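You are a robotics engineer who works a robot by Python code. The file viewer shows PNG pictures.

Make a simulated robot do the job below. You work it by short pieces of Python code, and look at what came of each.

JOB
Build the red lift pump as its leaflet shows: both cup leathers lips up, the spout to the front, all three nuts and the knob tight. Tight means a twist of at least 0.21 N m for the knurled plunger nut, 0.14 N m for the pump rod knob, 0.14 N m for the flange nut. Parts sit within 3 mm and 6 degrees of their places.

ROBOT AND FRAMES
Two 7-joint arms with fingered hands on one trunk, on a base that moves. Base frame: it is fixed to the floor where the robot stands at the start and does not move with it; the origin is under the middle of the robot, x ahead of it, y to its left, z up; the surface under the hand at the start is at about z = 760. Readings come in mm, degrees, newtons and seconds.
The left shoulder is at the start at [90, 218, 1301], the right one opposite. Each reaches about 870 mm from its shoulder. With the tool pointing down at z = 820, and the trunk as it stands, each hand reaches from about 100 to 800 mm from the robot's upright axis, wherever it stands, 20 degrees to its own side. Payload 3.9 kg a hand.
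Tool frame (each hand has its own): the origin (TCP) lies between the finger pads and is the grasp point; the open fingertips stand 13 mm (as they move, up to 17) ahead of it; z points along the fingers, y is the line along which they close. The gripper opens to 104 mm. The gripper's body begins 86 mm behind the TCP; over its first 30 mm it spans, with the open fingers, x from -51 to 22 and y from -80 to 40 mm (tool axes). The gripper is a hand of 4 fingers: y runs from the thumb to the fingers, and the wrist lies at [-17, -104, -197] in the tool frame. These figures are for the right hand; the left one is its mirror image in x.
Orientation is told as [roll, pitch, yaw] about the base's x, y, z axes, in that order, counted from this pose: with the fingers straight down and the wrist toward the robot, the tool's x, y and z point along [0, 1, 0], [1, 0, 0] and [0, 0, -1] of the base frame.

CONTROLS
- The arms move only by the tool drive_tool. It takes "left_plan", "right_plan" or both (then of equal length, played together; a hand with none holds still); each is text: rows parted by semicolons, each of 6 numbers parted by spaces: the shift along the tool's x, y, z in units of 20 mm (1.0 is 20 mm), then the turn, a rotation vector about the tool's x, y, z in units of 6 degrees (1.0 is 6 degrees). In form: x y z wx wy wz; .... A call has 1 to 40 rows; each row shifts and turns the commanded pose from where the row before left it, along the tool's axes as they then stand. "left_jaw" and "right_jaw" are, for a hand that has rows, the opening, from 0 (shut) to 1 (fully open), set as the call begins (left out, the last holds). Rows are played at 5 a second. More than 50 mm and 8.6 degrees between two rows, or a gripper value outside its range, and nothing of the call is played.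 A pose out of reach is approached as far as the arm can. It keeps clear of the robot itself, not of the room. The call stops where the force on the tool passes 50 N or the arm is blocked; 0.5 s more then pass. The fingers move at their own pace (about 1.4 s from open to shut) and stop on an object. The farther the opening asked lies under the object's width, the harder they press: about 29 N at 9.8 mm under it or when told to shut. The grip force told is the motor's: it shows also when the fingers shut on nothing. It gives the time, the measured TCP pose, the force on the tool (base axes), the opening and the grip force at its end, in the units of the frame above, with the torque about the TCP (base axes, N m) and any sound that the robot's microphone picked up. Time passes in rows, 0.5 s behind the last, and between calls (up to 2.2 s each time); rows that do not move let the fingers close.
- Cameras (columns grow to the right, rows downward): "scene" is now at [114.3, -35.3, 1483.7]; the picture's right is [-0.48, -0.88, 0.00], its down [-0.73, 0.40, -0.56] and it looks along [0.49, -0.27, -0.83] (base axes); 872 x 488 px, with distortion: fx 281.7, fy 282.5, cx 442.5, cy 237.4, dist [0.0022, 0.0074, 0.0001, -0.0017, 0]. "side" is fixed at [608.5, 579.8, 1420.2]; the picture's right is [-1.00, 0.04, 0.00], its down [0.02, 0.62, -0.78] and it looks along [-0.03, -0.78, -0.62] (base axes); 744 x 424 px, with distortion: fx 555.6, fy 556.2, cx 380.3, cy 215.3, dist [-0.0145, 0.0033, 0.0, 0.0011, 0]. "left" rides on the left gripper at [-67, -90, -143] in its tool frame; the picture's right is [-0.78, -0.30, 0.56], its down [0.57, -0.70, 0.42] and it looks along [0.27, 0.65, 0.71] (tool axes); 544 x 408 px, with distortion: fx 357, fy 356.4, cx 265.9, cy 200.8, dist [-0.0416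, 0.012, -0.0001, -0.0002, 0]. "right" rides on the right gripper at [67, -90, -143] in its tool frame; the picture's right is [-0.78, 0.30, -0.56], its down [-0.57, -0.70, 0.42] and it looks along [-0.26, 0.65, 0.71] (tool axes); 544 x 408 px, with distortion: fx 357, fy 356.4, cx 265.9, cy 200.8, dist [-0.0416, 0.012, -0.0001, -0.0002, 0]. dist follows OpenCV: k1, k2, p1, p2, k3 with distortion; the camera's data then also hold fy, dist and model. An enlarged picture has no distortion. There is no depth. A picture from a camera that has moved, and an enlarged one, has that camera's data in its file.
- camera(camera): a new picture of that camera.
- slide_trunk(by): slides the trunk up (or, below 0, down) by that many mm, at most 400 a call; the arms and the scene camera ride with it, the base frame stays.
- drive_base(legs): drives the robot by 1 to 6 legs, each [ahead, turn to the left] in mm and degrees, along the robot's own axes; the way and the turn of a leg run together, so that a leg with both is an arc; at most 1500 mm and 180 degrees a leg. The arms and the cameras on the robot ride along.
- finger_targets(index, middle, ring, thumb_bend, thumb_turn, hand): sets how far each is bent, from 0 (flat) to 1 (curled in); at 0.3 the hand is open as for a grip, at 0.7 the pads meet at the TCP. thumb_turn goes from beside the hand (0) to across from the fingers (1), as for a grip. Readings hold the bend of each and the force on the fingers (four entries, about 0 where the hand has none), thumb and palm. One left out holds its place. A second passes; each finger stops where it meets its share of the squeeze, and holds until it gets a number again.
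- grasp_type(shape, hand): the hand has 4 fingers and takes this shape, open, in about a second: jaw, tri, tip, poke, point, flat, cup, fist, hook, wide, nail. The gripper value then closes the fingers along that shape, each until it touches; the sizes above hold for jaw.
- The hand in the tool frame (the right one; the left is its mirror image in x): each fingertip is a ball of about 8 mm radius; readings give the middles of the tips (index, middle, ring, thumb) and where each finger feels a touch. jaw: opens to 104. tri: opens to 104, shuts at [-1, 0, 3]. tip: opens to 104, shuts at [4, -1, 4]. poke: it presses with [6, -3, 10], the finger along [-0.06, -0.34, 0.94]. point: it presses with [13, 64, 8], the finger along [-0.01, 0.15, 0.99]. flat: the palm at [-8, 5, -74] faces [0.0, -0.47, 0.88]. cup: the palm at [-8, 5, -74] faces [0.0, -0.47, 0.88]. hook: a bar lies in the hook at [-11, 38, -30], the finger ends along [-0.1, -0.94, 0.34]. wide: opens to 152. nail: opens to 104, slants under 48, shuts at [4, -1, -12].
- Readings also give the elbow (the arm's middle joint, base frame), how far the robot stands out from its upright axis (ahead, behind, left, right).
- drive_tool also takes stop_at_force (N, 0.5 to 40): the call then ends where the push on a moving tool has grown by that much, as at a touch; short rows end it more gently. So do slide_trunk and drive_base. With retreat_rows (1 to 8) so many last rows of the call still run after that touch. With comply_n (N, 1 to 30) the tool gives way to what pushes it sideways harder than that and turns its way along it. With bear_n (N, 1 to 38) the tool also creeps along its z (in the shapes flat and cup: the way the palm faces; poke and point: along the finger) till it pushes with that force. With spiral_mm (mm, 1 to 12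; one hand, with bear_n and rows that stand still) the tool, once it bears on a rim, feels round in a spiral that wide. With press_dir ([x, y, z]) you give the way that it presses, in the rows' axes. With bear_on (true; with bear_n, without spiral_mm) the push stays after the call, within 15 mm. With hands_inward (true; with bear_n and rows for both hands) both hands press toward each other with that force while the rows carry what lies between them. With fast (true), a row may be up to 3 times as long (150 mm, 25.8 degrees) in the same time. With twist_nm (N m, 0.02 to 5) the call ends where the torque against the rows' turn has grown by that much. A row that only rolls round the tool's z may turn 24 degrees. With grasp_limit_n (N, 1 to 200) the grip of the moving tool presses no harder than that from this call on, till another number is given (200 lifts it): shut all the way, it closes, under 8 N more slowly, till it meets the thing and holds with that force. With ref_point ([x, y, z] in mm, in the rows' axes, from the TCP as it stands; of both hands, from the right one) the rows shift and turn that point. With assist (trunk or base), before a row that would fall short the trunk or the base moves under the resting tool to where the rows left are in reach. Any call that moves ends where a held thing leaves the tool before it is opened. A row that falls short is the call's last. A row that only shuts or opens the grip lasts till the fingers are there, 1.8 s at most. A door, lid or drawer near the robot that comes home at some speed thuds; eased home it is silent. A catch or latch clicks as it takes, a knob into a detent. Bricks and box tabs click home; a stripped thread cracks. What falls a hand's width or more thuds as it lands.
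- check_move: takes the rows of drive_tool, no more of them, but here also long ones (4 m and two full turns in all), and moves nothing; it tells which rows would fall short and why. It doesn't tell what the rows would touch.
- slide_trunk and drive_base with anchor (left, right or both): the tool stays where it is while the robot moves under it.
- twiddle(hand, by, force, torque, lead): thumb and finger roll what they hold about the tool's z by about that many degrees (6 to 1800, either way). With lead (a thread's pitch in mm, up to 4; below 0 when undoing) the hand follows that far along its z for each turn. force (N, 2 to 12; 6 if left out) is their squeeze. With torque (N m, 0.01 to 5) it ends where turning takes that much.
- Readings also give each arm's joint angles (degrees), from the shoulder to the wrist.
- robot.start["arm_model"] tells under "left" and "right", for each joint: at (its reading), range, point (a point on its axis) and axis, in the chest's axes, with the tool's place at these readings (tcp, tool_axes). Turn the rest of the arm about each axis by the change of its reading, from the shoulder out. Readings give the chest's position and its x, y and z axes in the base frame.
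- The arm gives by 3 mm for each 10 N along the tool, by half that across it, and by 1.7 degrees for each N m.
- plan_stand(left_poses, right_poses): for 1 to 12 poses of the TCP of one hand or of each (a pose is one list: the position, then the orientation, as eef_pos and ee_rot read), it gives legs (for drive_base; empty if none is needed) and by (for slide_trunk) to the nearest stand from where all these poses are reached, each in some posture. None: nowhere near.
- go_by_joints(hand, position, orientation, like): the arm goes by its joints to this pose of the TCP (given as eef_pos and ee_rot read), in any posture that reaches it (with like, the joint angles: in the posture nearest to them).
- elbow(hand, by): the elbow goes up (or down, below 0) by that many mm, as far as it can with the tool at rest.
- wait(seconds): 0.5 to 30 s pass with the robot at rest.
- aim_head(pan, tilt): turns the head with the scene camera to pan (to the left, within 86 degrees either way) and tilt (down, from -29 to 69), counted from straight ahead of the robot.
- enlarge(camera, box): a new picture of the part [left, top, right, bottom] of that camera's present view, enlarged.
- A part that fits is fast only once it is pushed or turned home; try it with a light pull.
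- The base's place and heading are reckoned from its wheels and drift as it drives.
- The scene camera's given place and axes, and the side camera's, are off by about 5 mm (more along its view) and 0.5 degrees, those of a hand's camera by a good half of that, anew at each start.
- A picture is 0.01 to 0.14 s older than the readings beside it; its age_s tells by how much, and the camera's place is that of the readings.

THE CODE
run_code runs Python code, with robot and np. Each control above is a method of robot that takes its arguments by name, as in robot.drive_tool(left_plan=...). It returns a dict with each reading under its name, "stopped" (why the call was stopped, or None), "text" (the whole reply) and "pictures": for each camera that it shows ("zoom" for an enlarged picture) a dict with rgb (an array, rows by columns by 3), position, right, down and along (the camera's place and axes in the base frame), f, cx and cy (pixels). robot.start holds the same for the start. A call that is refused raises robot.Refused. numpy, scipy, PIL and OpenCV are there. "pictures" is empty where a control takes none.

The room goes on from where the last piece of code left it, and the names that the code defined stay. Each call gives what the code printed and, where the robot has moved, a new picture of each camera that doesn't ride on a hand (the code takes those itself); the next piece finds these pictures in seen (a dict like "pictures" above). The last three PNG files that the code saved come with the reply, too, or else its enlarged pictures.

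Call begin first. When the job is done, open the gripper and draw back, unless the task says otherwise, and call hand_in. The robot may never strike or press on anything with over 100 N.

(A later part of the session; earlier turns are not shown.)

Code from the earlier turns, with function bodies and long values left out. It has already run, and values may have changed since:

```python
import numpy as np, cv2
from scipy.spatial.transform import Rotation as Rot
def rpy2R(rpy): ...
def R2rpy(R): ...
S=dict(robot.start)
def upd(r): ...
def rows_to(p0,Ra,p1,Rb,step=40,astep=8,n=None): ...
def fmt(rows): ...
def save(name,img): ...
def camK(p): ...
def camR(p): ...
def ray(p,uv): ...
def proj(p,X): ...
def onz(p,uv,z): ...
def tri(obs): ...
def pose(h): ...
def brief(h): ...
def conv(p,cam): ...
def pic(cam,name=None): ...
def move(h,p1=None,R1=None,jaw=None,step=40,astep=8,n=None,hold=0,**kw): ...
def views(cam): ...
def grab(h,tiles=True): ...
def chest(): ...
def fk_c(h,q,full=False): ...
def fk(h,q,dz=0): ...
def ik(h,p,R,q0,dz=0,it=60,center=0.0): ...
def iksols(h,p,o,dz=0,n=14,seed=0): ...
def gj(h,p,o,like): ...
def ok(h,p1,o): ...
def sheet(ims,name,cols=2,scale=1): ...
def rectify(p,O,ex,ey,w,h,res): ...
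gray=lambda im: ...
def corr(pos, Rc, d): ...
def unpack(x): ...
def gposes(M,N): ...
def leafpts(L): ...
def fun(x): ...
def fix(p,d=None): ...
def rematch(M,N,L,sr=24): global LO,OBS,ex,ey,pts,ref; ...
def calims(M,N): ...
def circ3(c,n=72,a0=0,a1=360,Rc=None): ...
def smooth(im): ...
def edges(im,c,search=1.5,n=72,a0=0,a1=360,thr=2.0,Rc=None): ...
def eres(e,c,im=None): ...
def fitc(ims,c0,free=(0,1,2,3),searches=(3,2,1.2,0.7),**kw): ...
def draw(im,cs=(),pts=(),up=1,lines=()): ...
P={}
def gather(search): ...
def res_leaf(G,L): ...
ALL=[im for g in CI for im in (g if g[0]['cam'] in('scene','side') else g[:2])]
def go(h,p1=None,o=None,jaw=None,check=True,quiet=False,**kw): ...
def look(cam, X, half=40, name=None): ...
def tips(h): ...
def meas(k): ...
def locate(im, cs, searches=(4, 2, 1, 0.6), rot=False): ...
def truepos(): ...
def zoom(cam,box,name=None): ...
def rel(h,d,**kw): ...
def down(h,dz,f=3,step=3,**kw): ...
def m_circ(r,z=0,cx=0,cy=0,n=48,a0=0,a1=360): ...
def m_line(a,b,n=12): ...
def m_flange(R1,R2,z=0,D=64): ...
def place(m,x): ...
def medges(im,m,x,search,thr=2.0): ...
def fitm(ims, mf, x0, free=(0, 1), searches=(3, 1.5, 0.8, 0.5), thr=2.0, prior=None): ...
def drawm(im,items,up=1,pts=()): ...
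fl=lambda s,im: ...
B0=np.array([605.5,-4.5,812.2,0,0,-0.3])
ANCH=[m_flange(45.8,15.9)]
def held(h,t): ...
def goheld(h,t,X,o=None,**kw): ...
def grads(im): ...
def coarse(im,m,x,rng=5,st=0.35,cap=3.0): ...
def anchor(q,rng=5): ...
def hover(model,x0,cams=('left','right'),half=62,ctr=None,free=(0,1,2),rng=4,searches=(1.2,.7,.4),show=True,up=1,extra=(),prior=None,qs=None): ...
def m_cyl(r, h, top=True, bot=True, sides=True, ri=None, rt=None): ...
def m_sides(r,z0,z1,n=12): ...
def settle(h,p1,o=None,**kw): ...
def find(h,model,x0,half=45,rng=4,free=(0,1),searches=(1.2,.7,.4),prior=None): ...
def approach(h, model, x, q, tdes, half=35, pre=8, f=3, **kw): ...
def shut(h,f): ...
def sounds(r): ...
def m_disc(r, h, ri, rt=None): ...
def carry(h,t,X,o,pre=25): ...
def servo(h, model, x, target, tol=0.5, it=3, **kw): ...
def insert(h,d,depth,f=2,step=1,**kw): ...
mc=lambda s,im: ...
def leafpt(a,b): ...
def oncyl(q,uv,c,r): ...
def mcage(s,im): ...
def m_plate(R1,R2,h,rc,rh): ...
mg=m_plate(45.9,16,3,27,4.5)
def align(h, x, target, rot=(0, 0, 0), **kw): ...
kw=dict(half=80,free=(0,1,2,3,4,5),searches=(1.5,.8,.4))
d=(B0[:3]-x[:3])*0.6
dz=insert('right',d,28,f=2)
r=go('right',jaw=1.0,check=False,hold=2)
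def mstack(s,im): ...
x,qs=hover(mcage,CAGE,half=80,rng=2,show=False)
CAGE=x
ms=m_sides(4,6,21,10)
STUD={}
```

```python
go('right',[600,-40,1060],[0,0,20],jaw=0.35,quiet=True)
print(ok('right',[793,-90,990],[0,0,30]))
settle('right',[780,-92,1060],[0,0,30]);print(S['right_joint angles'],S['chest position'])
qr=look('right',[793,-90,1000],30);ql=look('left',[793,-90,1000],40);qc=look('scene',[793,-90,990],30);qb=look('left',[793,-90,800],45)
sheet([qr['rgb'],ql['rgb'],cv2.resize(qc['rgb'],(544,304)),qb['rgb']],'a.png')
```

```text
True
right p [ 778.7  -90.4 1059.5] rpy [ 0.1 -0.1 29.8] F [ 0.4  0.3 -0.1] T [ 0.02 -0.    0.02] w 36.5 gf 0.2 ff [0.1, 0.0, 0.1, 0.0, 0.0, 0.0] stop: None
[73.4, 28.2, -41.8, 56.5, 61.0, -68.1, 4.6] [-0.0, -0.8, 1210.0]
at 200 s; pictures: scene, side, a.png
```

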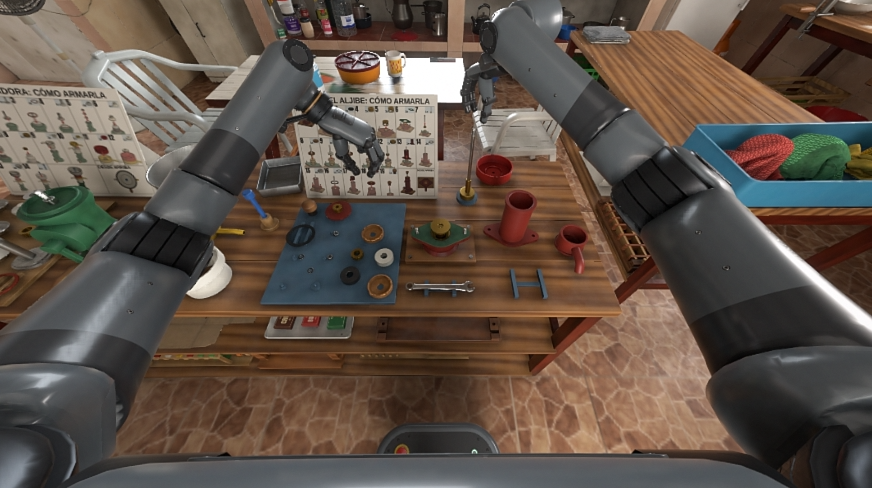

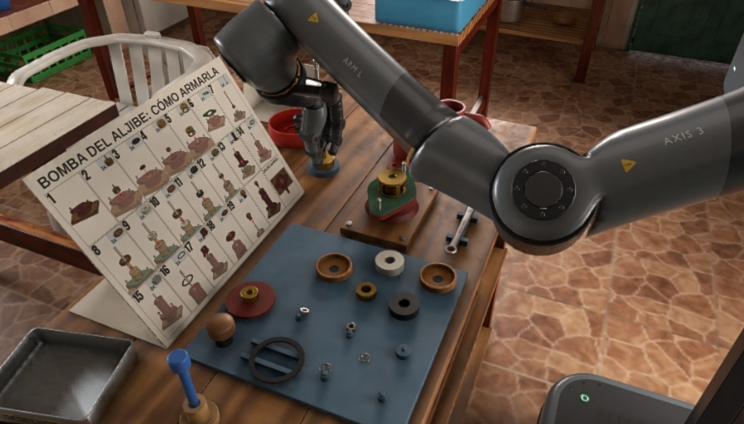

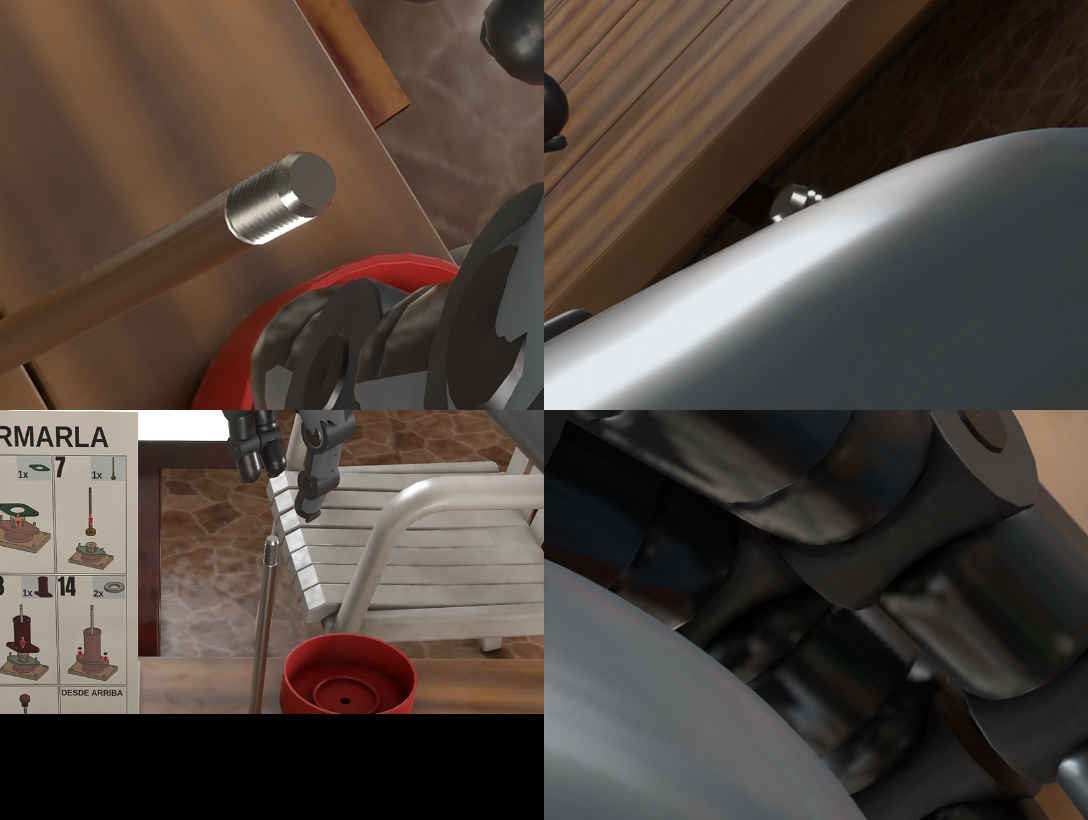

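```python
X,e=tri([(qr,(312,181)),(ql,(236,206)),(qc,(273*872/544,128*872/544))]);print(X,e)
mt=lambda s,im: m_circ(s[0],n=24)
xr,q=find('right',mt,np.r_[X,0,0,0,3.7],25,rng=2,free=(0,1,6));print(onz(q,(272,204),X[2]))
ms=m_sides(4.5,-60,-25,14);ms.at=X;print('rod',fitm([qr,qc],ms,np.r_[X,0,0,0,4.5],free=(0,1,6),searches=(1.5,.8,.4)))
mt=m_circ(xr[6],n=24);RODTOP0=xr[:3].copy()
d=q['R']@(q['t']-np.array([-1.5,-1,12]));rel('right',d,step=15,hold=1)
xr,q=find('right',mt,xr[:6],25,rng=3)
d=q['R']@(q['t']-np.array([-1.5,-1,-22]));rel('right',[d[0],d[1],0],hold=1,quiet=True);down('right',-d[2],2,step=3)
shut('right',12)
q=look('right',held('right',[0,0,0]),35);save('a.png',q['rgb'])
```

```text
[ 796.64  -90.02 1005.04] [0.62, 0.93, 0.62]
  found [ 797.66  -89.79 1005.04    0.      0.      0.      3.99] 23 0.03 in tool [-9.35 16.47 53.98]
[ 796.2   -89.64 1005.04]
rod (array([ 811.03,  -91.79, 1005.04,    0.  ,    0.  ,    0.  ,    4.66]), 26, 0.2)
right p [ 797.4  -89.  1017. ] rpy [ 0.1 -0.1 29.8] F [ 0.3  0.3 -0.8] T [-0.01 -0.03  0.01] w 36.5 gf 0.0 ff [0.0, 0.1, 0.1, 0.0, 0.0, 0.1] stop: None
  found [ 798.08  -90.1  1005.04    0.      0.      0.  ] 24 0.02 in tool [-0.42 -0.38 12.66]
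right p [800.1 -88.8 983.9] rpy [ 0.  -0.1 29.7] F [ 0.   0.  -0.4] T [0. 0. 0.] w 36.5 gf 0.1 ff [0.0, 0.0, 0.1, 0.0, 0.1, 0.0] stop: None
right p [800.  -88.3 984. ] rpy [ 0.1 -0.1 29.8] F [-0.8  0.4  0.5] T [ 0.01  0.02 -0.05] w 1.3 gf 8.6 ff [4.5, 1.9, 0.1, 0.0, 5.9, 0.0] stop: None
[[7.1, 7.4, 4.5], [-10.5, 1.6, 1.5], [-30.2, -6.2, -60.2], [-0.4, -12.0, 2.1]]
at 208 s; pictures: scene, side, a.png
```

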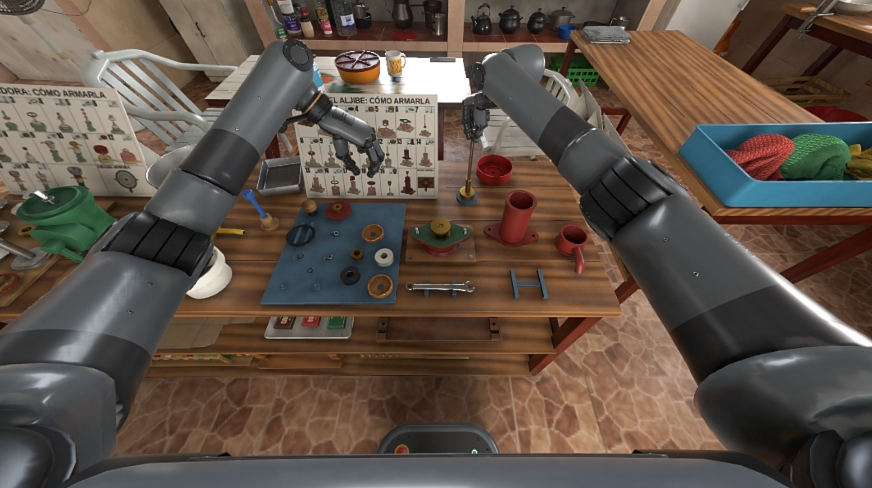

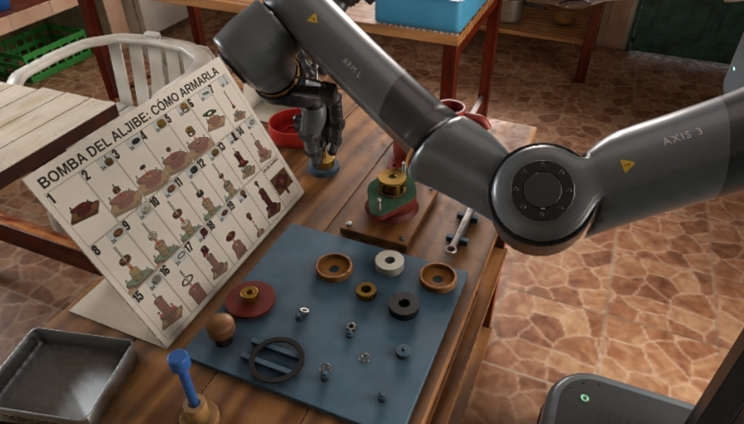

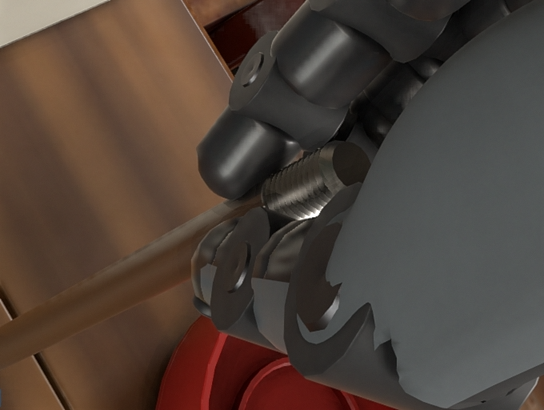

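```python
shut('right',16)
r=rel('right',[0,0,6],step=1.5,hold=3,stop_at_force=12)
r=rel('right',[0,0,24],step=3,hold=3,stop_at_force=8);sounds(r);print(S['right_fingertips'])
q=look('right',held('right',[0,0,0]),35);qc=look('scene',[793,-90,800],45);qb=look('right',[793,-90,810],45)
sheet([q['rgb'],qb['rgb'],cv2.resize(qc['rgb'],(544,304))],'a.png',cols=3,scale=0.8)
```

```text
right p [799.9 -88.4 984.2] rpy [ 0.1 -0.2 29.8] F [0.5 0.2 0.8] T [0.02 0.01 0.02] w 0.2 gf 11.1 ff [7.5, 3.1, 0.0, 0.1, 9.0, 0.0] stop: None
[[7.1, 7.4, 4.5], [-11.1, -0.9, 1.9], [-30.2, -6.7, -64.3], [-0.1, -10.2, 2.1]]
right p [797.9 -89.  987.8] rpy [ 0.2 -0.1 29.8] F [-0.6  0.1 -5.1] T [ 0.02  0.03 -0.01] w 0.2 gf 15.6 ff [11.7, 4.9, 0.0, 0.0, 11.8, 0.0] stop: None
right p [ 799.8  -87.2 1014.5] rpy [ 0.2 -0.1 29.8] F [ 0.6  0.4 -3.8] T [0.05 0.02 0.01] w 0.2 gf 16.0 ff [13.1, 5.1, 0.0, 0.0, 11.5, 0.1] stop: None
[[7.1, 7.1, 5.4], [-10.7, -3.2, 2.7], [-30.1, -4.0, -65.4], [0.0, -7.9, 2.3]]
at 214 s; pictures: scene, side, a.png
```

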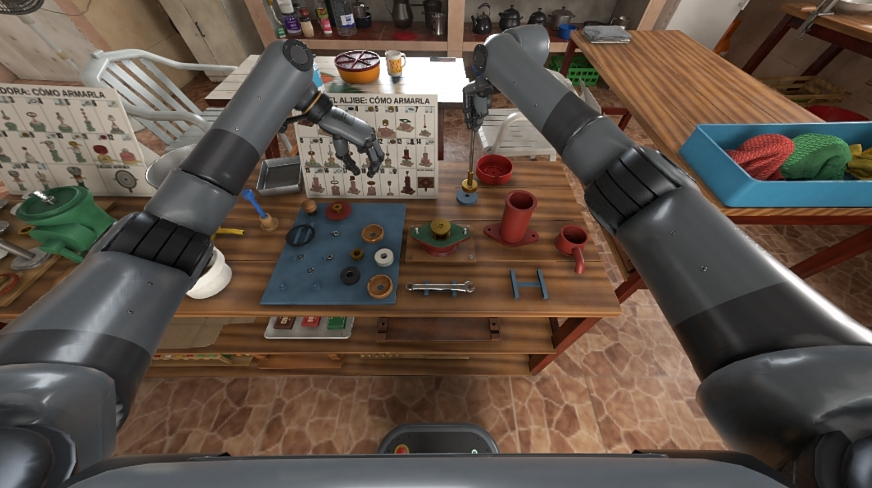

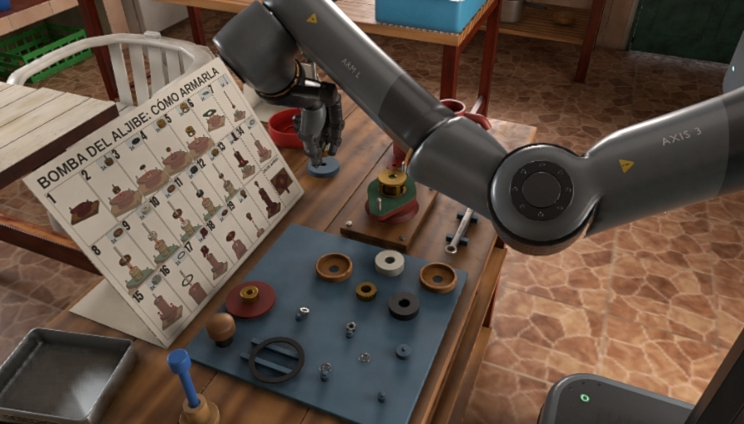

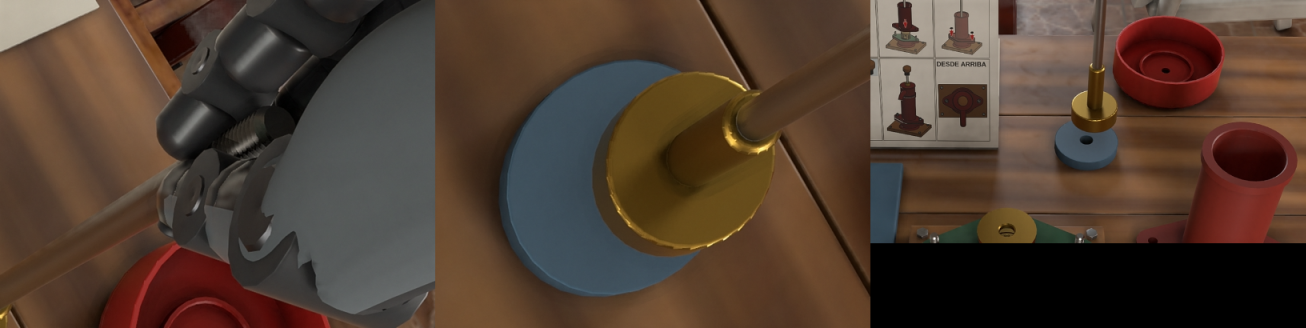

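```python
print(S['right_fingertips'])
qc=look('scene',[793,-90,800],45);qb=look('right',[793,-90,810],45)
mstand=lambda s,im:m_circ(s[0])
mpl=lambda s,im:m_circ(22.6)
xs0,n,m=fitm(ALL,mstand,[793,-90,775,0,0,0,31],free=(0,1,2,6),searches=(3,2,1,.5));print('stand',xs0,n,m,'plunger was',P['plun'])
out=[]
for q in(qb,qc):
    xs,n,m=fitm([q],mstand,coarse(q,mstand,xs0,4),searches=(1.2,.6));xp,n2,m2=fitm([q],mpl,coarse(q,mpl,[793,-90,821.5],8),searches=(1.2,.6));print(q['cam'],xs[:3],n,m,xp[:3],n2,m2,'off',xp[:2]-xs[:2]);out.append(drawm(q,[(mstand,xs),(mpl,xp)]))
sheet(out,'a.png')
```

```text
[[7.1, 7.1, 5.4], [-10.7, -3.2, 2.7], [-30.1, -4.0, -65.4], [0.0, -7.9, 2.3]]
stand [789.03 -87.53 776.77   0.     0.     0.    32.01] 83 0.46 plunger was [793.19 -89.89 791.79  23.15]
right [790.84 -88.74 776.77] 15 0.09 [799.64 -94.85 821.5 ] 25 0.13 off [ 8.8  -6.11]
scene [788.14 -88.19 776.77] 14 0.23 [793.81 -95.06 821.5 ] 15 0.28 off [ 5.68 -6.87]
at 214 s; pictures: a.png
```

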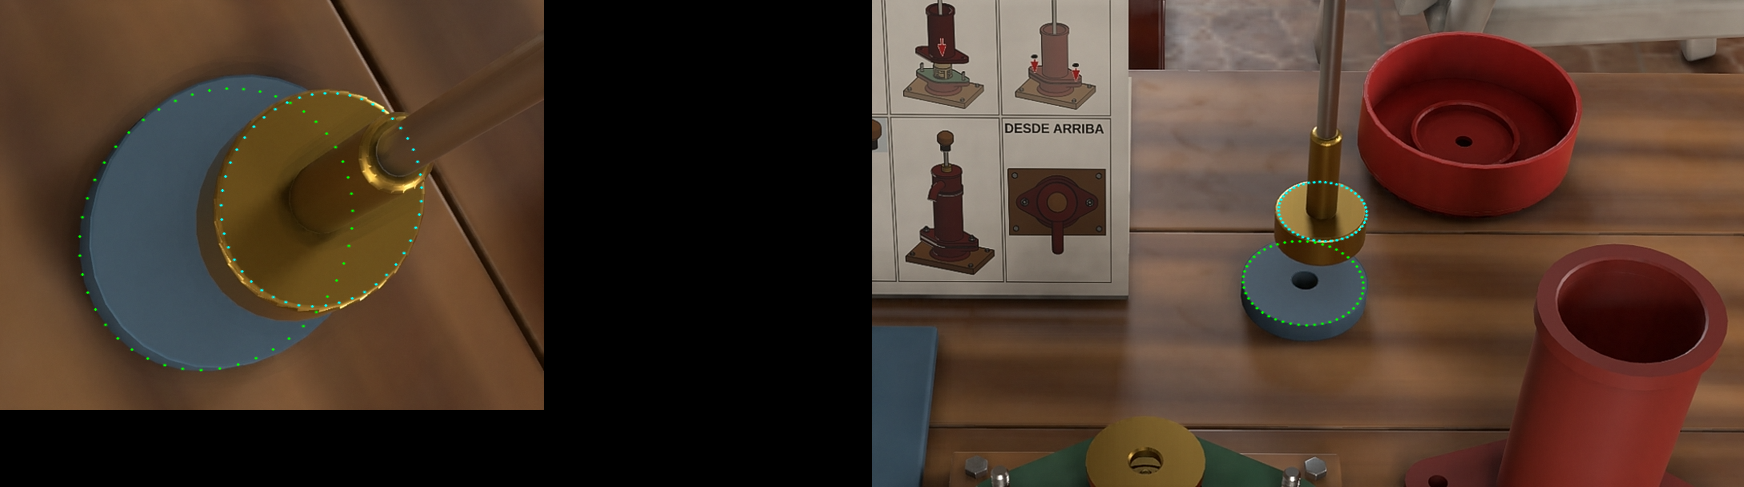

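```python
X,e=tri([(qb,(222,221)),(qc,(433,280))]);print(X,e)
out=[]
xs,n,m=fitm([qb,qc],mstand,np.r_[X,0,0,0,30],free=(0,1,2,6),searches=(2,1.2,.6));print('stand',xs,n,m)
X2,e=tri([(qb,(320,200)),(qc,(450,211))]);print(X2,e)
mpl2=lambda s,im:m_circ(s[0])
xp,n,m=fitm([qb,qc],mpl2,np.r_[X2,0,0,0,23],free=(0,1,2,6),searches=(1.5,1,.6));print('plunger',xp,n,m)
for q in(qb,qc):
    a=fitm([q],mstand,xs,searches=(1.2,.6))[0];b=fitm([q],mpl2,xp,searches=(1.2,.6))[0];print(q['cam'],b[:3]-a[:3]);out.append(drawm(q,[(mstand,a),(mpl2,b)]))
print('body bottom',oncyl(qc,(448,264),xp,23.3),'hub top',oncyl(qc,(453,141),xp,7.8), 'hub width', np.linalg.norm(onz(qc,(435,175),xp[2]+25)-onz(qc,(467,175),xp[2]+25)),'rod width',np.linalg.norm(onz(qc,(446,60),xp[2]+100)-onz(qc,(468,60),xp[2]+100)))
sheet(out,'a.png',scale=0.7)
```

```text
[791.15 -89.04 775.31] [0.67, 0.67]
stand [ 1423.43  -183.6  -1541.79     0.       0.       0.     215.45] 10 0.18
[800.15 -95.66 815.65] [0.27, 0.27]
plunger [800.79 -95.45 815.76   0.     0.     0.    23.72] 40 0.21
right [-622.48   88.27 2357.56]
scene [-622.62   88.1  2357.56]
body bottom (np.float64(178.4), np.float64(799.6)) hub top (np.float64(158.8), np.float64(866.6)) hub width 16.236126754693355 rod width 10.3379796370401
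at 214 s; pictures: a.png
```

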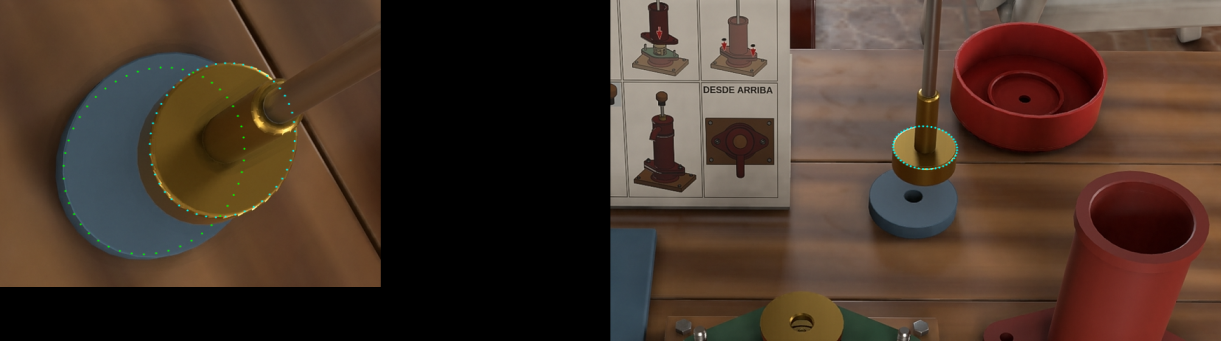

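```python
go('left',[660,170,985],[0,0,-55],astep=5,hold=1);print(S['right_fingertips'],S['right_finger forces'],S['right_contact_force'])
ql=look('left',[795,-92,800],45);qb=look('right',[793,-90,810],45);qc=look('scene',[793,-90,800],45)
sheet([ql['rgb'],qb['rgb']],'a.png')
```

```text
left p [659.1 170.9 988.4] rpy [  0.    0.  -55.4] F [-0.3 -0.3 -0.2] T [ 0.01 -0.02  0.  ] w 15.7 gf 0.1 ff [0.0, 0.0, 0.0, 0.0, 0.1, 0.0] stop: None
[[7.1, 7.1, 5.4], [-10.7, -3.2, 2.7], [-30.1, -4.0, -65.4], [0.0, -7.9, 2.3]] [13.2, 5.2, 0.1, 0.0, 11.3, 0.0] [0.3, 0.4, -4.2]
at 215 s; pictures: scene, side, a.png
```

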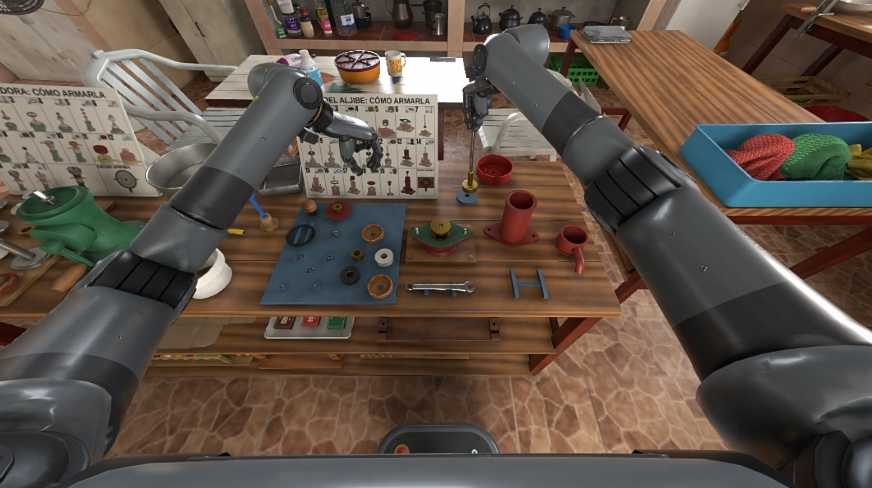

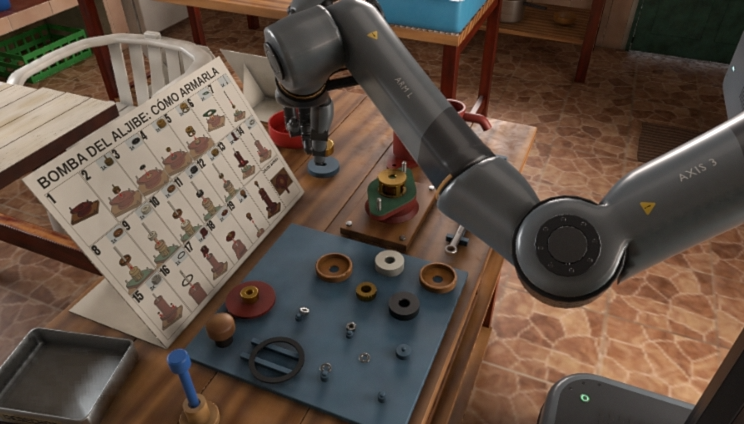

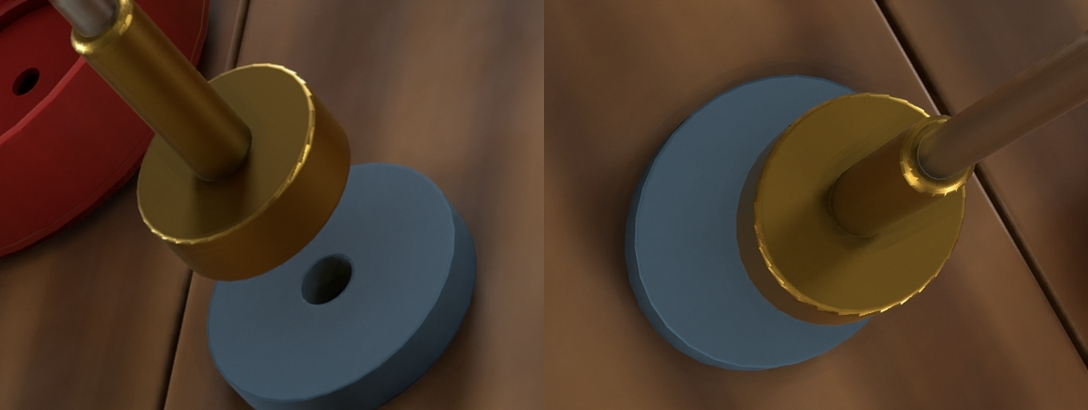

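```python
X,e=tri([(qb,(222,221)),(qc,(433,280)),(ql,(326,279))]);print('stand',X,e)
X2,e=tri([(qb,(318,203)),(qc,(450,211)),(ql,(226,155))]);print('body',X2,e)
X3,e=tri([(qb,(395,153)),(ql,(100,26))]);print('hub top',X3,e)
q=look('right',held('right',[0,0,-5]),25)
p,R=pose('right')
save('a.png',draw(q,pts=tips('right')[[0,1,3]],up=1.5))
print('body in tool',R.T@(X2-p), 'lengths',np.linalg.norm(X3-X2))
```

```text
stand [792.26 -88.79 773.88] [0.89, 1.03, 0.86]
body [798.73 -95.67 815.91] [0.5, 0.74, 1.18]
hub top [800.36 -93.56 864.24] [0.9, 0.9]
body in tool [ -7.34  -5.41 198.77] lengths 48.40734210197994
at 215 s; pictures: a.png
```

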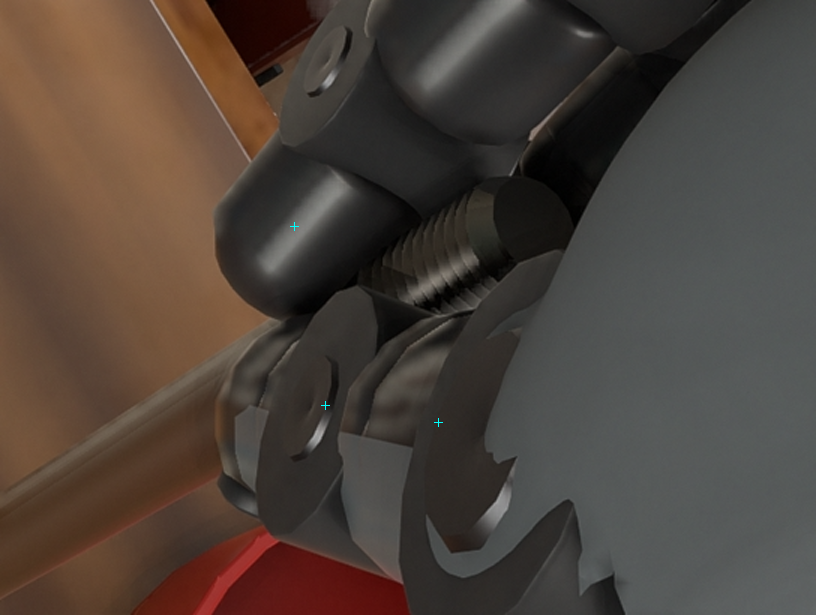

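```python
def rodtop_tool(q,uv):
    x,n,m=fitm([q],m_circ(4.0,n=24),coarse(q,m_circ(4.0,n=24),onz(q,uv,q['tcp'][2]+16),1.5,0.15),searches=(.6,.3));return q['R'].T@(x[:3]-q['tcp']),n,m,proj(q,x[:3])
a=rodtop_tool(q,(357,147));print(a)
rel('right',[-6.0,6.5,-6],step=2,hold=4)
q2=look('right',held('right',[0,0,-5]),25);print(rodtop_tool(q2,a[3]),S['right_fingertips'],S['clock'])
ql=look('left',[795,-92,800],45);qb=look('right',[793,-90,810],45);qc=look('scene',[793,-90,800],45)
sheet([ql['rgb'],qb['rgb'],q2['rgb']],'a.png',cols=3,scale=0.8)
```

```text
(array([ -2.78,   6.1 , -15.99]), 18, 0.04, array([354.79, 148.03]))
right p [ 793.6  -81.8 1008.6] rpy [ 0.1 -0.1 29.8] F [ 0.4 -0.1 -5. ] T [ 0.05  0.01 -0.04] w 0.2 gf 16.1 ff [14.9, 6.0, 0.0, 0.0, 11.9, 0.0] stop: None
(array([ -3.01,   6.56, -15.98]), 19, 0.03, array([357.12, 145.98])) [[7.1, 7.1, 5.4], [-10.1, -2.1, 2.7], [-30.1, -4.0, -65.4], [0.0, -7.9, 2.3]] 217.5
at 218 s; pictures: scene, side, a.png
```

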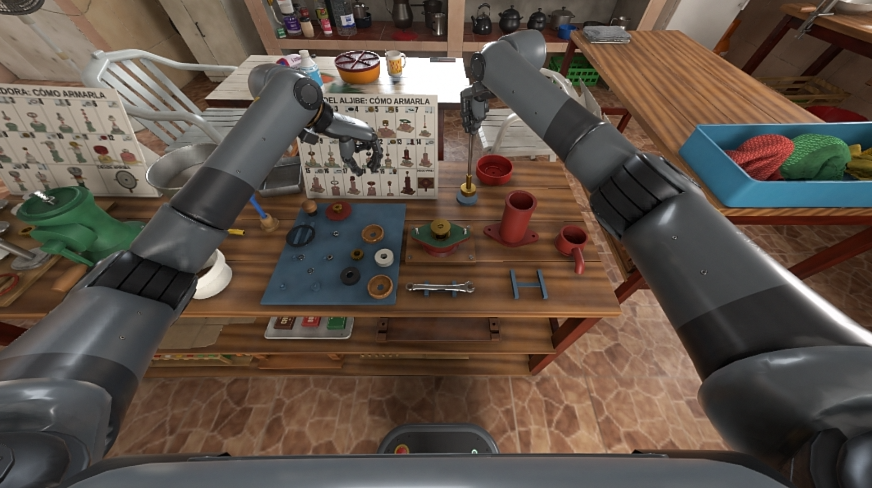

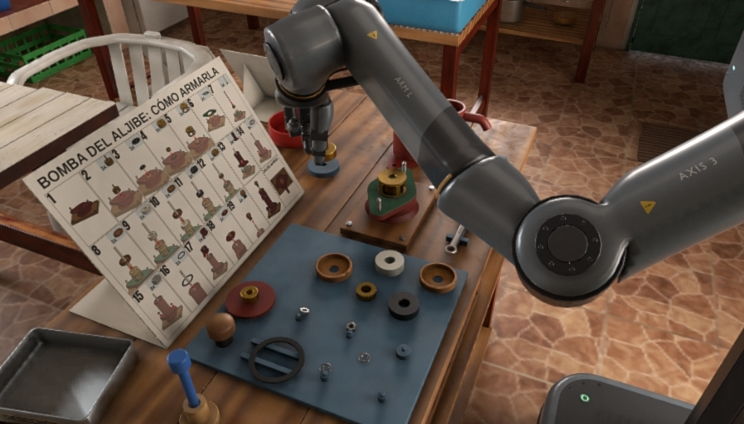

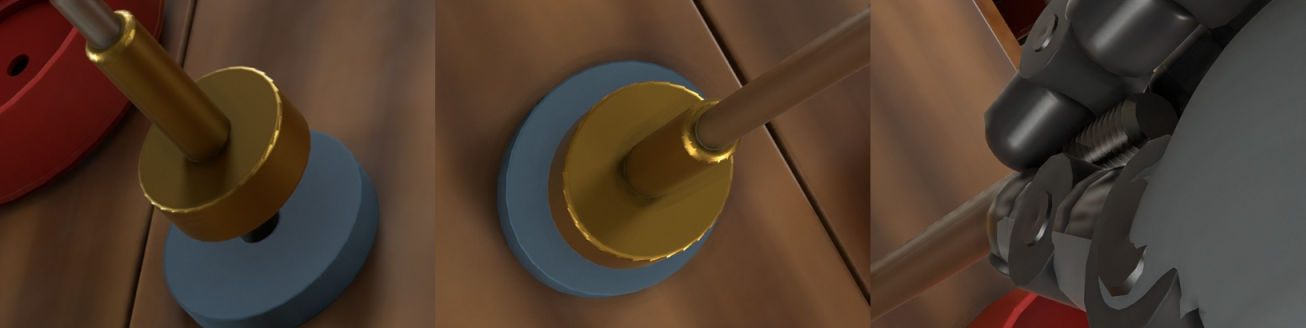

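```python
def twoview(qs,mA,xA,mB,xB,rng=4):
    obs=[];out=[]
    for q in qs:
        if hasattr(mA,'at'): mA.at=np.array(xA[:3])
        if hasattr(mB,'at'): mB.at=np.array(xB[:3])
        a,n,m=fitm([q],mA,coarse(q,mA,xA,rng),searches=(1.2,.6));q=dict(q);q['position']=q['position']+(np.array(xA[:3])-a[:3])
        b,n2,m2=fitm([q],mB,coarse(q,mB,xB,rng),searches=(1.2,.6));print(' ',q['cam'],n,m,n2,m2,b[:3]-xA[:3]);obs.append((q,proj(q,b[:3])));out.append(drawm(q,[(mA,np.array(xA,float)),(mB,b)]))
    X,e=tri(obs);print('  off',X-xA[:3],e);sheet(out,'a.png');return X
STAND=np.array([792.3,-88.8,773.9]);mS=m_cyl(32.3,13,sides=False);mB=m_cyl(23.6,16.5,rt=23.2)
X=twoview([ql,qb],mS,STAND,mB,STAND+[0,0,36])
```

```text
left 22 0.2 44 0.18 [-1.97 -5.05 36.  ]
  right 20 0.22 46 0.14 [-2.88 -1.28 36.  ]
  off [-4.59 -1.19 40.05] [0.43, 0.43]
at 218 s; pictures: a.png
```

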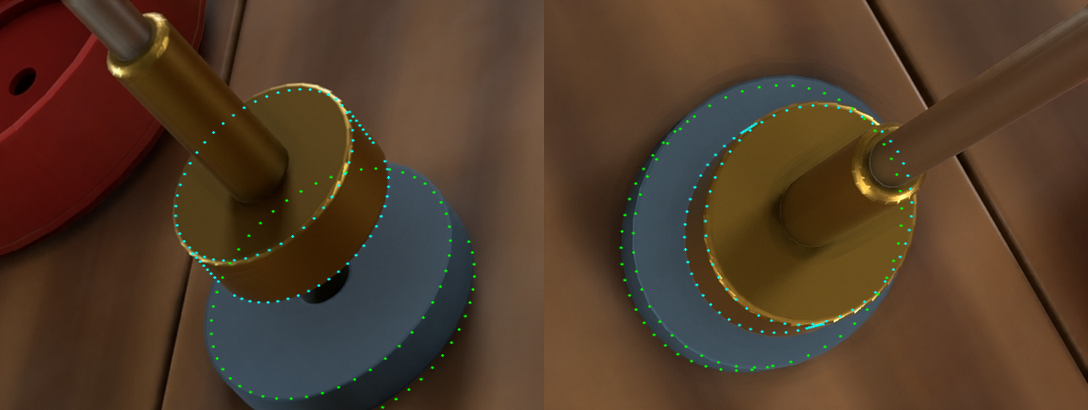

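```python
def m_cyl2(at):
    def F(s,im):
        f=m_cyl(s[0],s[1],rt=s[0]-s[2],sides=s[1]>14);f.at=np.array(at);return f(s,im)
    return F
def m_cylv(at):
    def F(s,im):
        v=im['position']-np.array(at);a=np.degrees(np.arctan2(v[1],v[0]))
        return np.vstack([m_circ(s[0]),m_circ(s[0],-s[1],n=24,a0=a-75,a1=a+75)])
    return F
out=[];res_={}
for q,cs,cb in((ql,(330,281),(262,174)),(qb,(222,221),(266,212))):
    fs=m_cylv(STAND);a,n,m=fitm([q],fs,np.r_[onz(q,cs,STAND[2]),0,0,0,33.5,12],free=(0,1,6,7),searches=(2,1.2,.6))
    b,n2,m2=fitm([q],fs,np.r_[onz(q,cb,810),0,0,0,24,16],free=(0,1,6,7),searches=(1.5,1,.6));print(q['cam'],a,n,m,b,n2,m2,'off',b[:3]-a[:3])
    out.append(drawm(q,[(fs,a),(fs,b)]));q=dict(q);q['position']=q['position']+STAND-a[:3];res_[q['cam']]=(q,proj(q,b[:3]+STAND-a[:3]))
X,e=tri(list(res_.values()));print(X-STAND,e)
sheet(out,'a.png')
```

```text
left [792.95 -88.21 773.9    0.     0.     0.    33.6   11.75] 48 0.08 [790.39 -92.53 810.     0.     0.     0.    23.68  16.74] 41 0.14 off [-2.56 -4.32 36.1 ]
right [792.72 -89.47 773.9    0.     0.     0.    33.18  12.72] 29 0.14 [791.72 -91.66 810.     0.     0.     0.    23.82  17.7 ] 44 0.11 off [-0.99 -2.19 36.1 ]
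[-2.61 -2.56 37.75] [1.14, 1.14]
at 218 s; pictures: a.png
```

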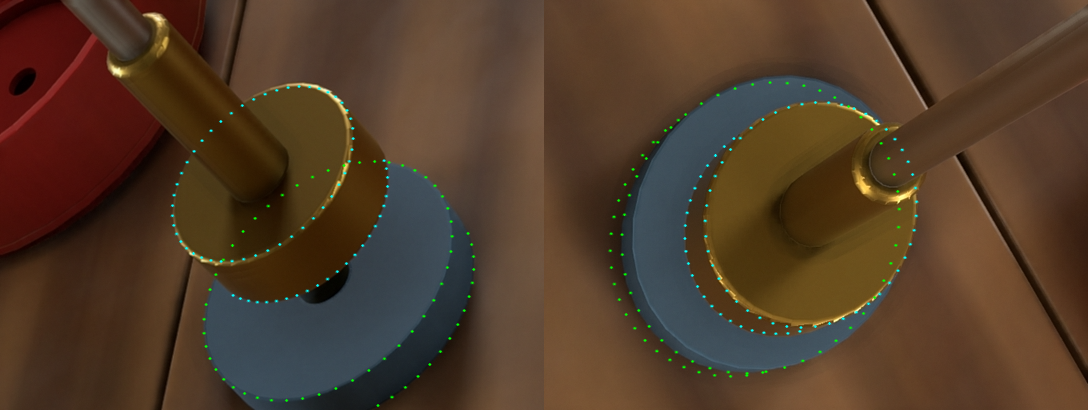

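```python
def m_cv(r,h,rt=None):
    def F(s,im):
        v=im['position']-F.at;a=np.degrees(np.arctan2(v[1],v[0]))
        return np.vstack([m_circ(rt or r),m_circ(r,-h,n=24,a0=a-75,a1=a+75)])
    F.at=B0[:3];return F
mS=m_cv(33.7,12);mB=m_cv(23.8,17,23.6)
X=twoview([ql,qb,qc],mS,STAND,mB,STAND+[-3,-2,38],rng=4)
```

```text
left 41 0.1 36 0.17 [-4.01 -2.72 38.  ]
  right 57 0.08 40 0.12 [-4.48 -1.55 38.  ]
  scene 45 0.12 31 0.25 [-3.07 -1.68 38.  ]
  off [-4.99 -1.42 39.53] [0.15, 0.02, 0.14]
at 218 s; pictures: a.png
```

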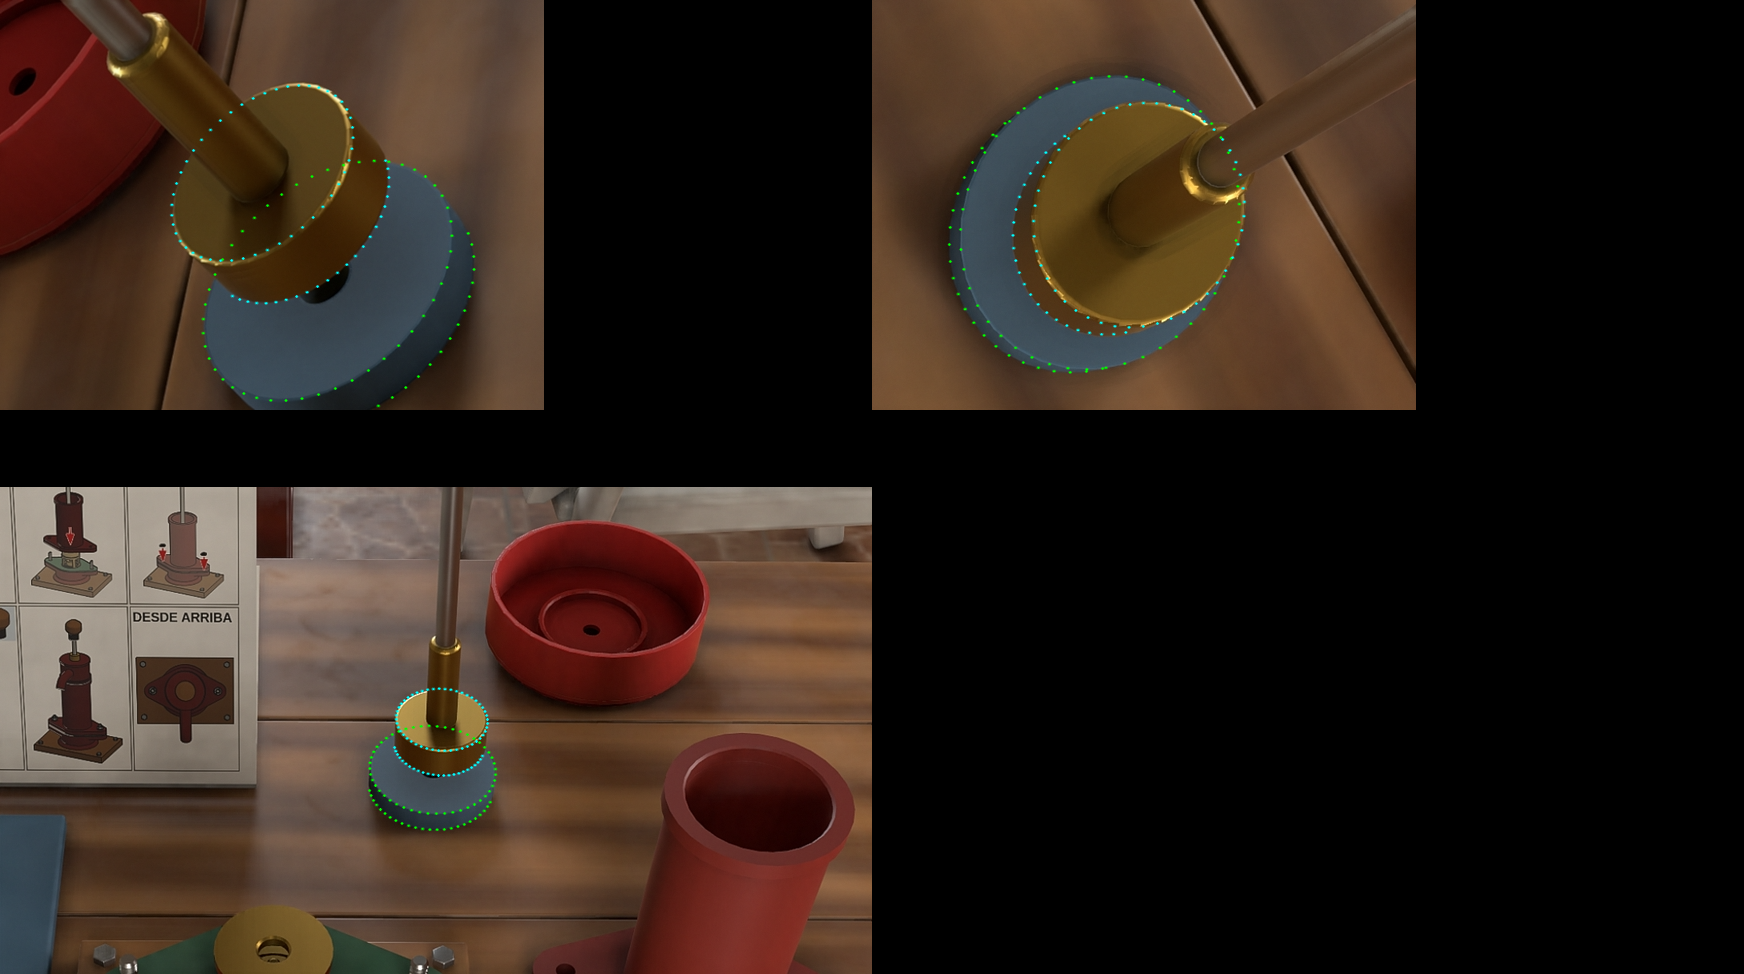

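```python
rel('right',[6.2,2.4,-9],step=1.5,hold=3);print(S['right_fingertips'])
ql=look('left',[793,-90,795],45);qb=look('right',[793,-90,800],45)
X=twoview([ql,qb],mS,STAND,mB,STAND+[1,1,30.5],rng=4)
d=STAND+[1.0,0.9,0]-X
dz=insert('right',d,18,f=2.0,step=1)
ql=look('left',[793,-90,795],45);qb=look('right',[793,-90,800],45)
X=twoview([ql,qb],mS,STAND,mB,STAND+[1,1,X[2]-STAND[2]-dz],rng=4)
```

```text
right p [797.2 -79.9 999.4] rpy [ 0.2 -0.1 29.8] F [-0.8  0.5 -5.4] T [ 0.04  0.03 -0.01] w 0.2 gf 15.9 ff [11.4, 7.1, 0.0, 0.0, 12.9, 0.0] stop: None
[[7.1, 7.1, 5.4], [-11.4, -4.2, 1.0], [-30.1, -4.0, -65.4], [-1.2, -8.3, 1.7]]
  left 47 0.08 37 0.17 [ 4.19 -0.28 30.5 ]
  right 51 0.08 30 0.22 [ 4.08 -0.31 30.5 ]
  off [ 4.13 -0.29 30.51] [0.05, 0.05]
right p [796.3 -77.3 986.8] rpy [ 0.2 -0.1 29.8] F [ 0.4 -0.2 -3.7] T [-0.01 -0.01  0.03] w 0.2 gf 16.2 ff [11.6, 7.3, 0.0, 0.0, 13.0, 0.0] stop: stopped in row 17 (right hand): the force on the tool changed by as much as was asked; the commanded pose now lies on the row's line, as far along as the tool got
went 12.6
  left 46 0.07 38 0.17 [ 1.16 -0.59 17.91]
  right 46 0.15 32 0.21 [ 0.96 -0.05 17.91]
  off [ 0.71 -0.01 18.57] [0.03, 0.03]
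at 224 s; pictures: scene, side, a.png
```

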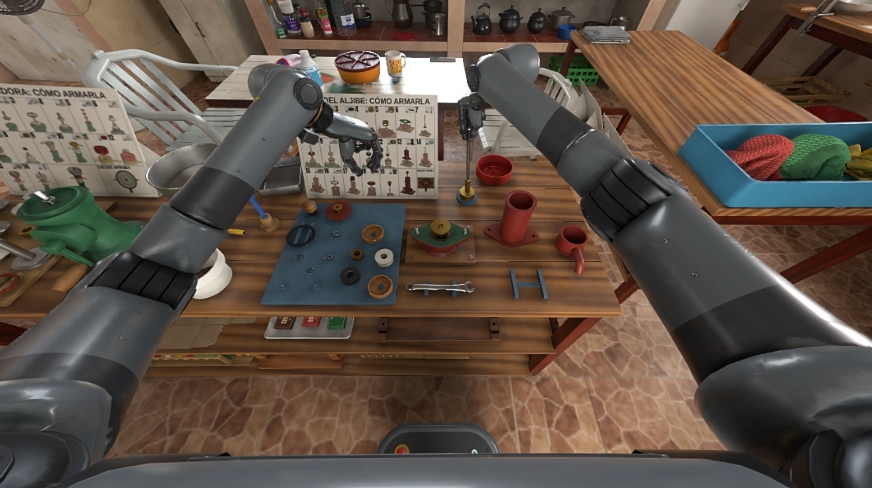

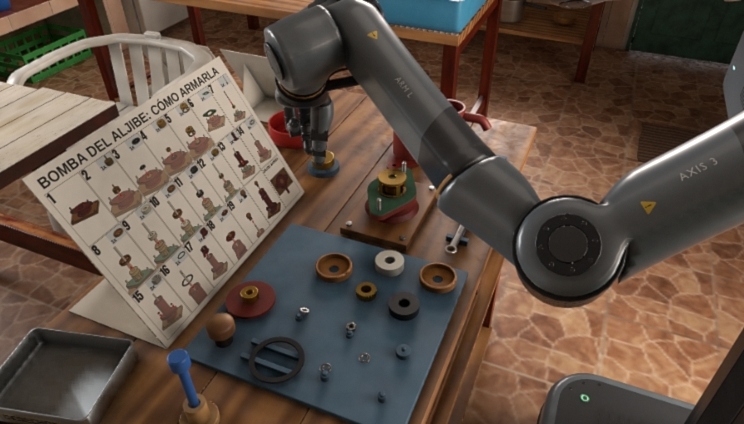

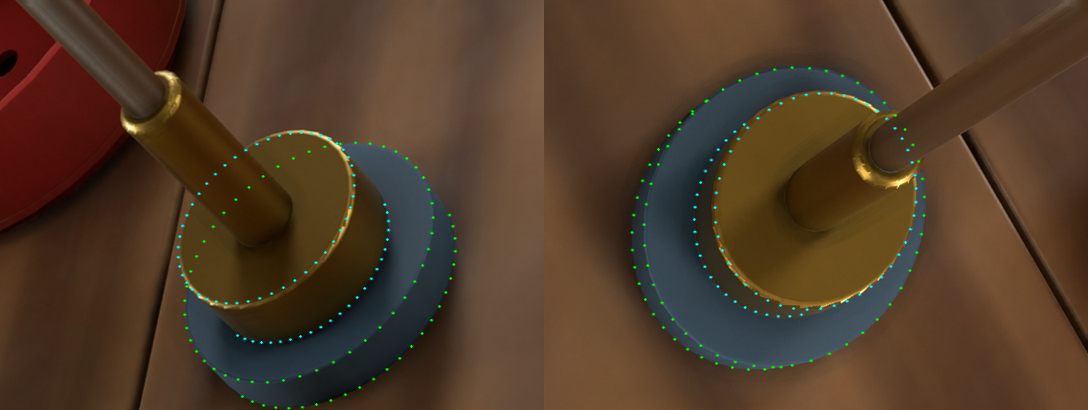

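```python
rel('right',[-7,-11,-1],step=1.5,hold=2);print(S['right_fingertips'])
r=down('right',3,2,step=0.7)
go('right',jaw=0.3,check=False,hold=3)
rel('right',[0,0,38],step=4,hold=1,stop_at_force=2)
ql=look('left',[793,-90,795],45);qb=look('right',[793,-90,800],45)
X=twoview([ql,qb],mS,STAND,mB,STAND+[0,0,17],rng=3)
xr,q=find('right',mt,[794,-90,1005],25,rng=5)
upd(robot.grasp_type(shape='tip',hand='right'));go('right',jaw=0.25,check=False,hold=1);print(S['right_fingertips'])
save('a.png',drawm(q,[(mt,xr)]))
```

```text
right p [788.2 -89.9 986.3] rpy [ 0.2 -0.2 29.8] F [-0.1  0.1 -1.1] T [ 0.1  -0.02 -0.01] w 0.2 gf 16.2 ff [13.5, 8.8, 0.1, 0.0, 13.2, 0.1] stop: None
[[7.1, 7.1, 5.4], [-11.4, -4.2, 1.0], [-30.1, -4.0, -65.4], [-1.2, -8.3, 1.7]]
right p [789.  -89.5 987. ] rpy [ 0.2 -0.2 29.8] F [-0.4  0.2 -0.8] T [ 0.09 -0.    0.02] w 0.2 gf 16.0 ff [13.4, 8.9, 0.0, 0.1, 13.3, 0.0] stop: stopped in row 3 (right hand): the force on the tool changed by as much as was asked; the commanded pose now lies on the row's line, as far along as the tool got
right p [787.9 -90.4 984.6] rpy [ 0.1 -0.1 29.8] F [-0.6  0.1  0.4] T [ 0.03 -0.03  0.  ] w 33.7 gf 0.1 ff [0.1, 0.0, 0.0, 0.0, 0.0, 0.0] stop: None
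right p [ 788.5  -90.1 1024.2] rpy [ 0.1 -0.1 29.8] F [0.5 0.1 0.1] T [ 0.    0.   -0.04] w 33.7 gf 0.0 ff [0.0, 0.0, 0.0, 0.0, 0.0, 0.1] stop: None
  left 42 0.08 37 0.18 [ 0.42 -0.23 17.  ]
  right 54 0.11 37 0.16 [ 0.86 -0.39 17.  ]
  off [ 0.81 -0.47 16.69] [0.15, 0.15]
  found [ 798.69  -90.68 1005.      0.      0.      0.  ] 24 0.02 in tool [-5.8   7.84 19.03]
right p [ 788.5  -90.2 1024.1] rpy [ 0.1 -0.1 29.8] F [0.5 0.4 0. ] T [ 0.04  0.05 -0.01] w 23.3 gf 0.0 ff [0.1, 0.0, 0.0, 0.0, 0.0, 0.1] stop: None
[[7.9, 19.8, 4.2], [-11.4, -3.0, -45.7], [-30.4, -7.1, -53.8], [-0.4, -20.8, 3.6]]
at 235 s; pictures: scene, side, a.png
```

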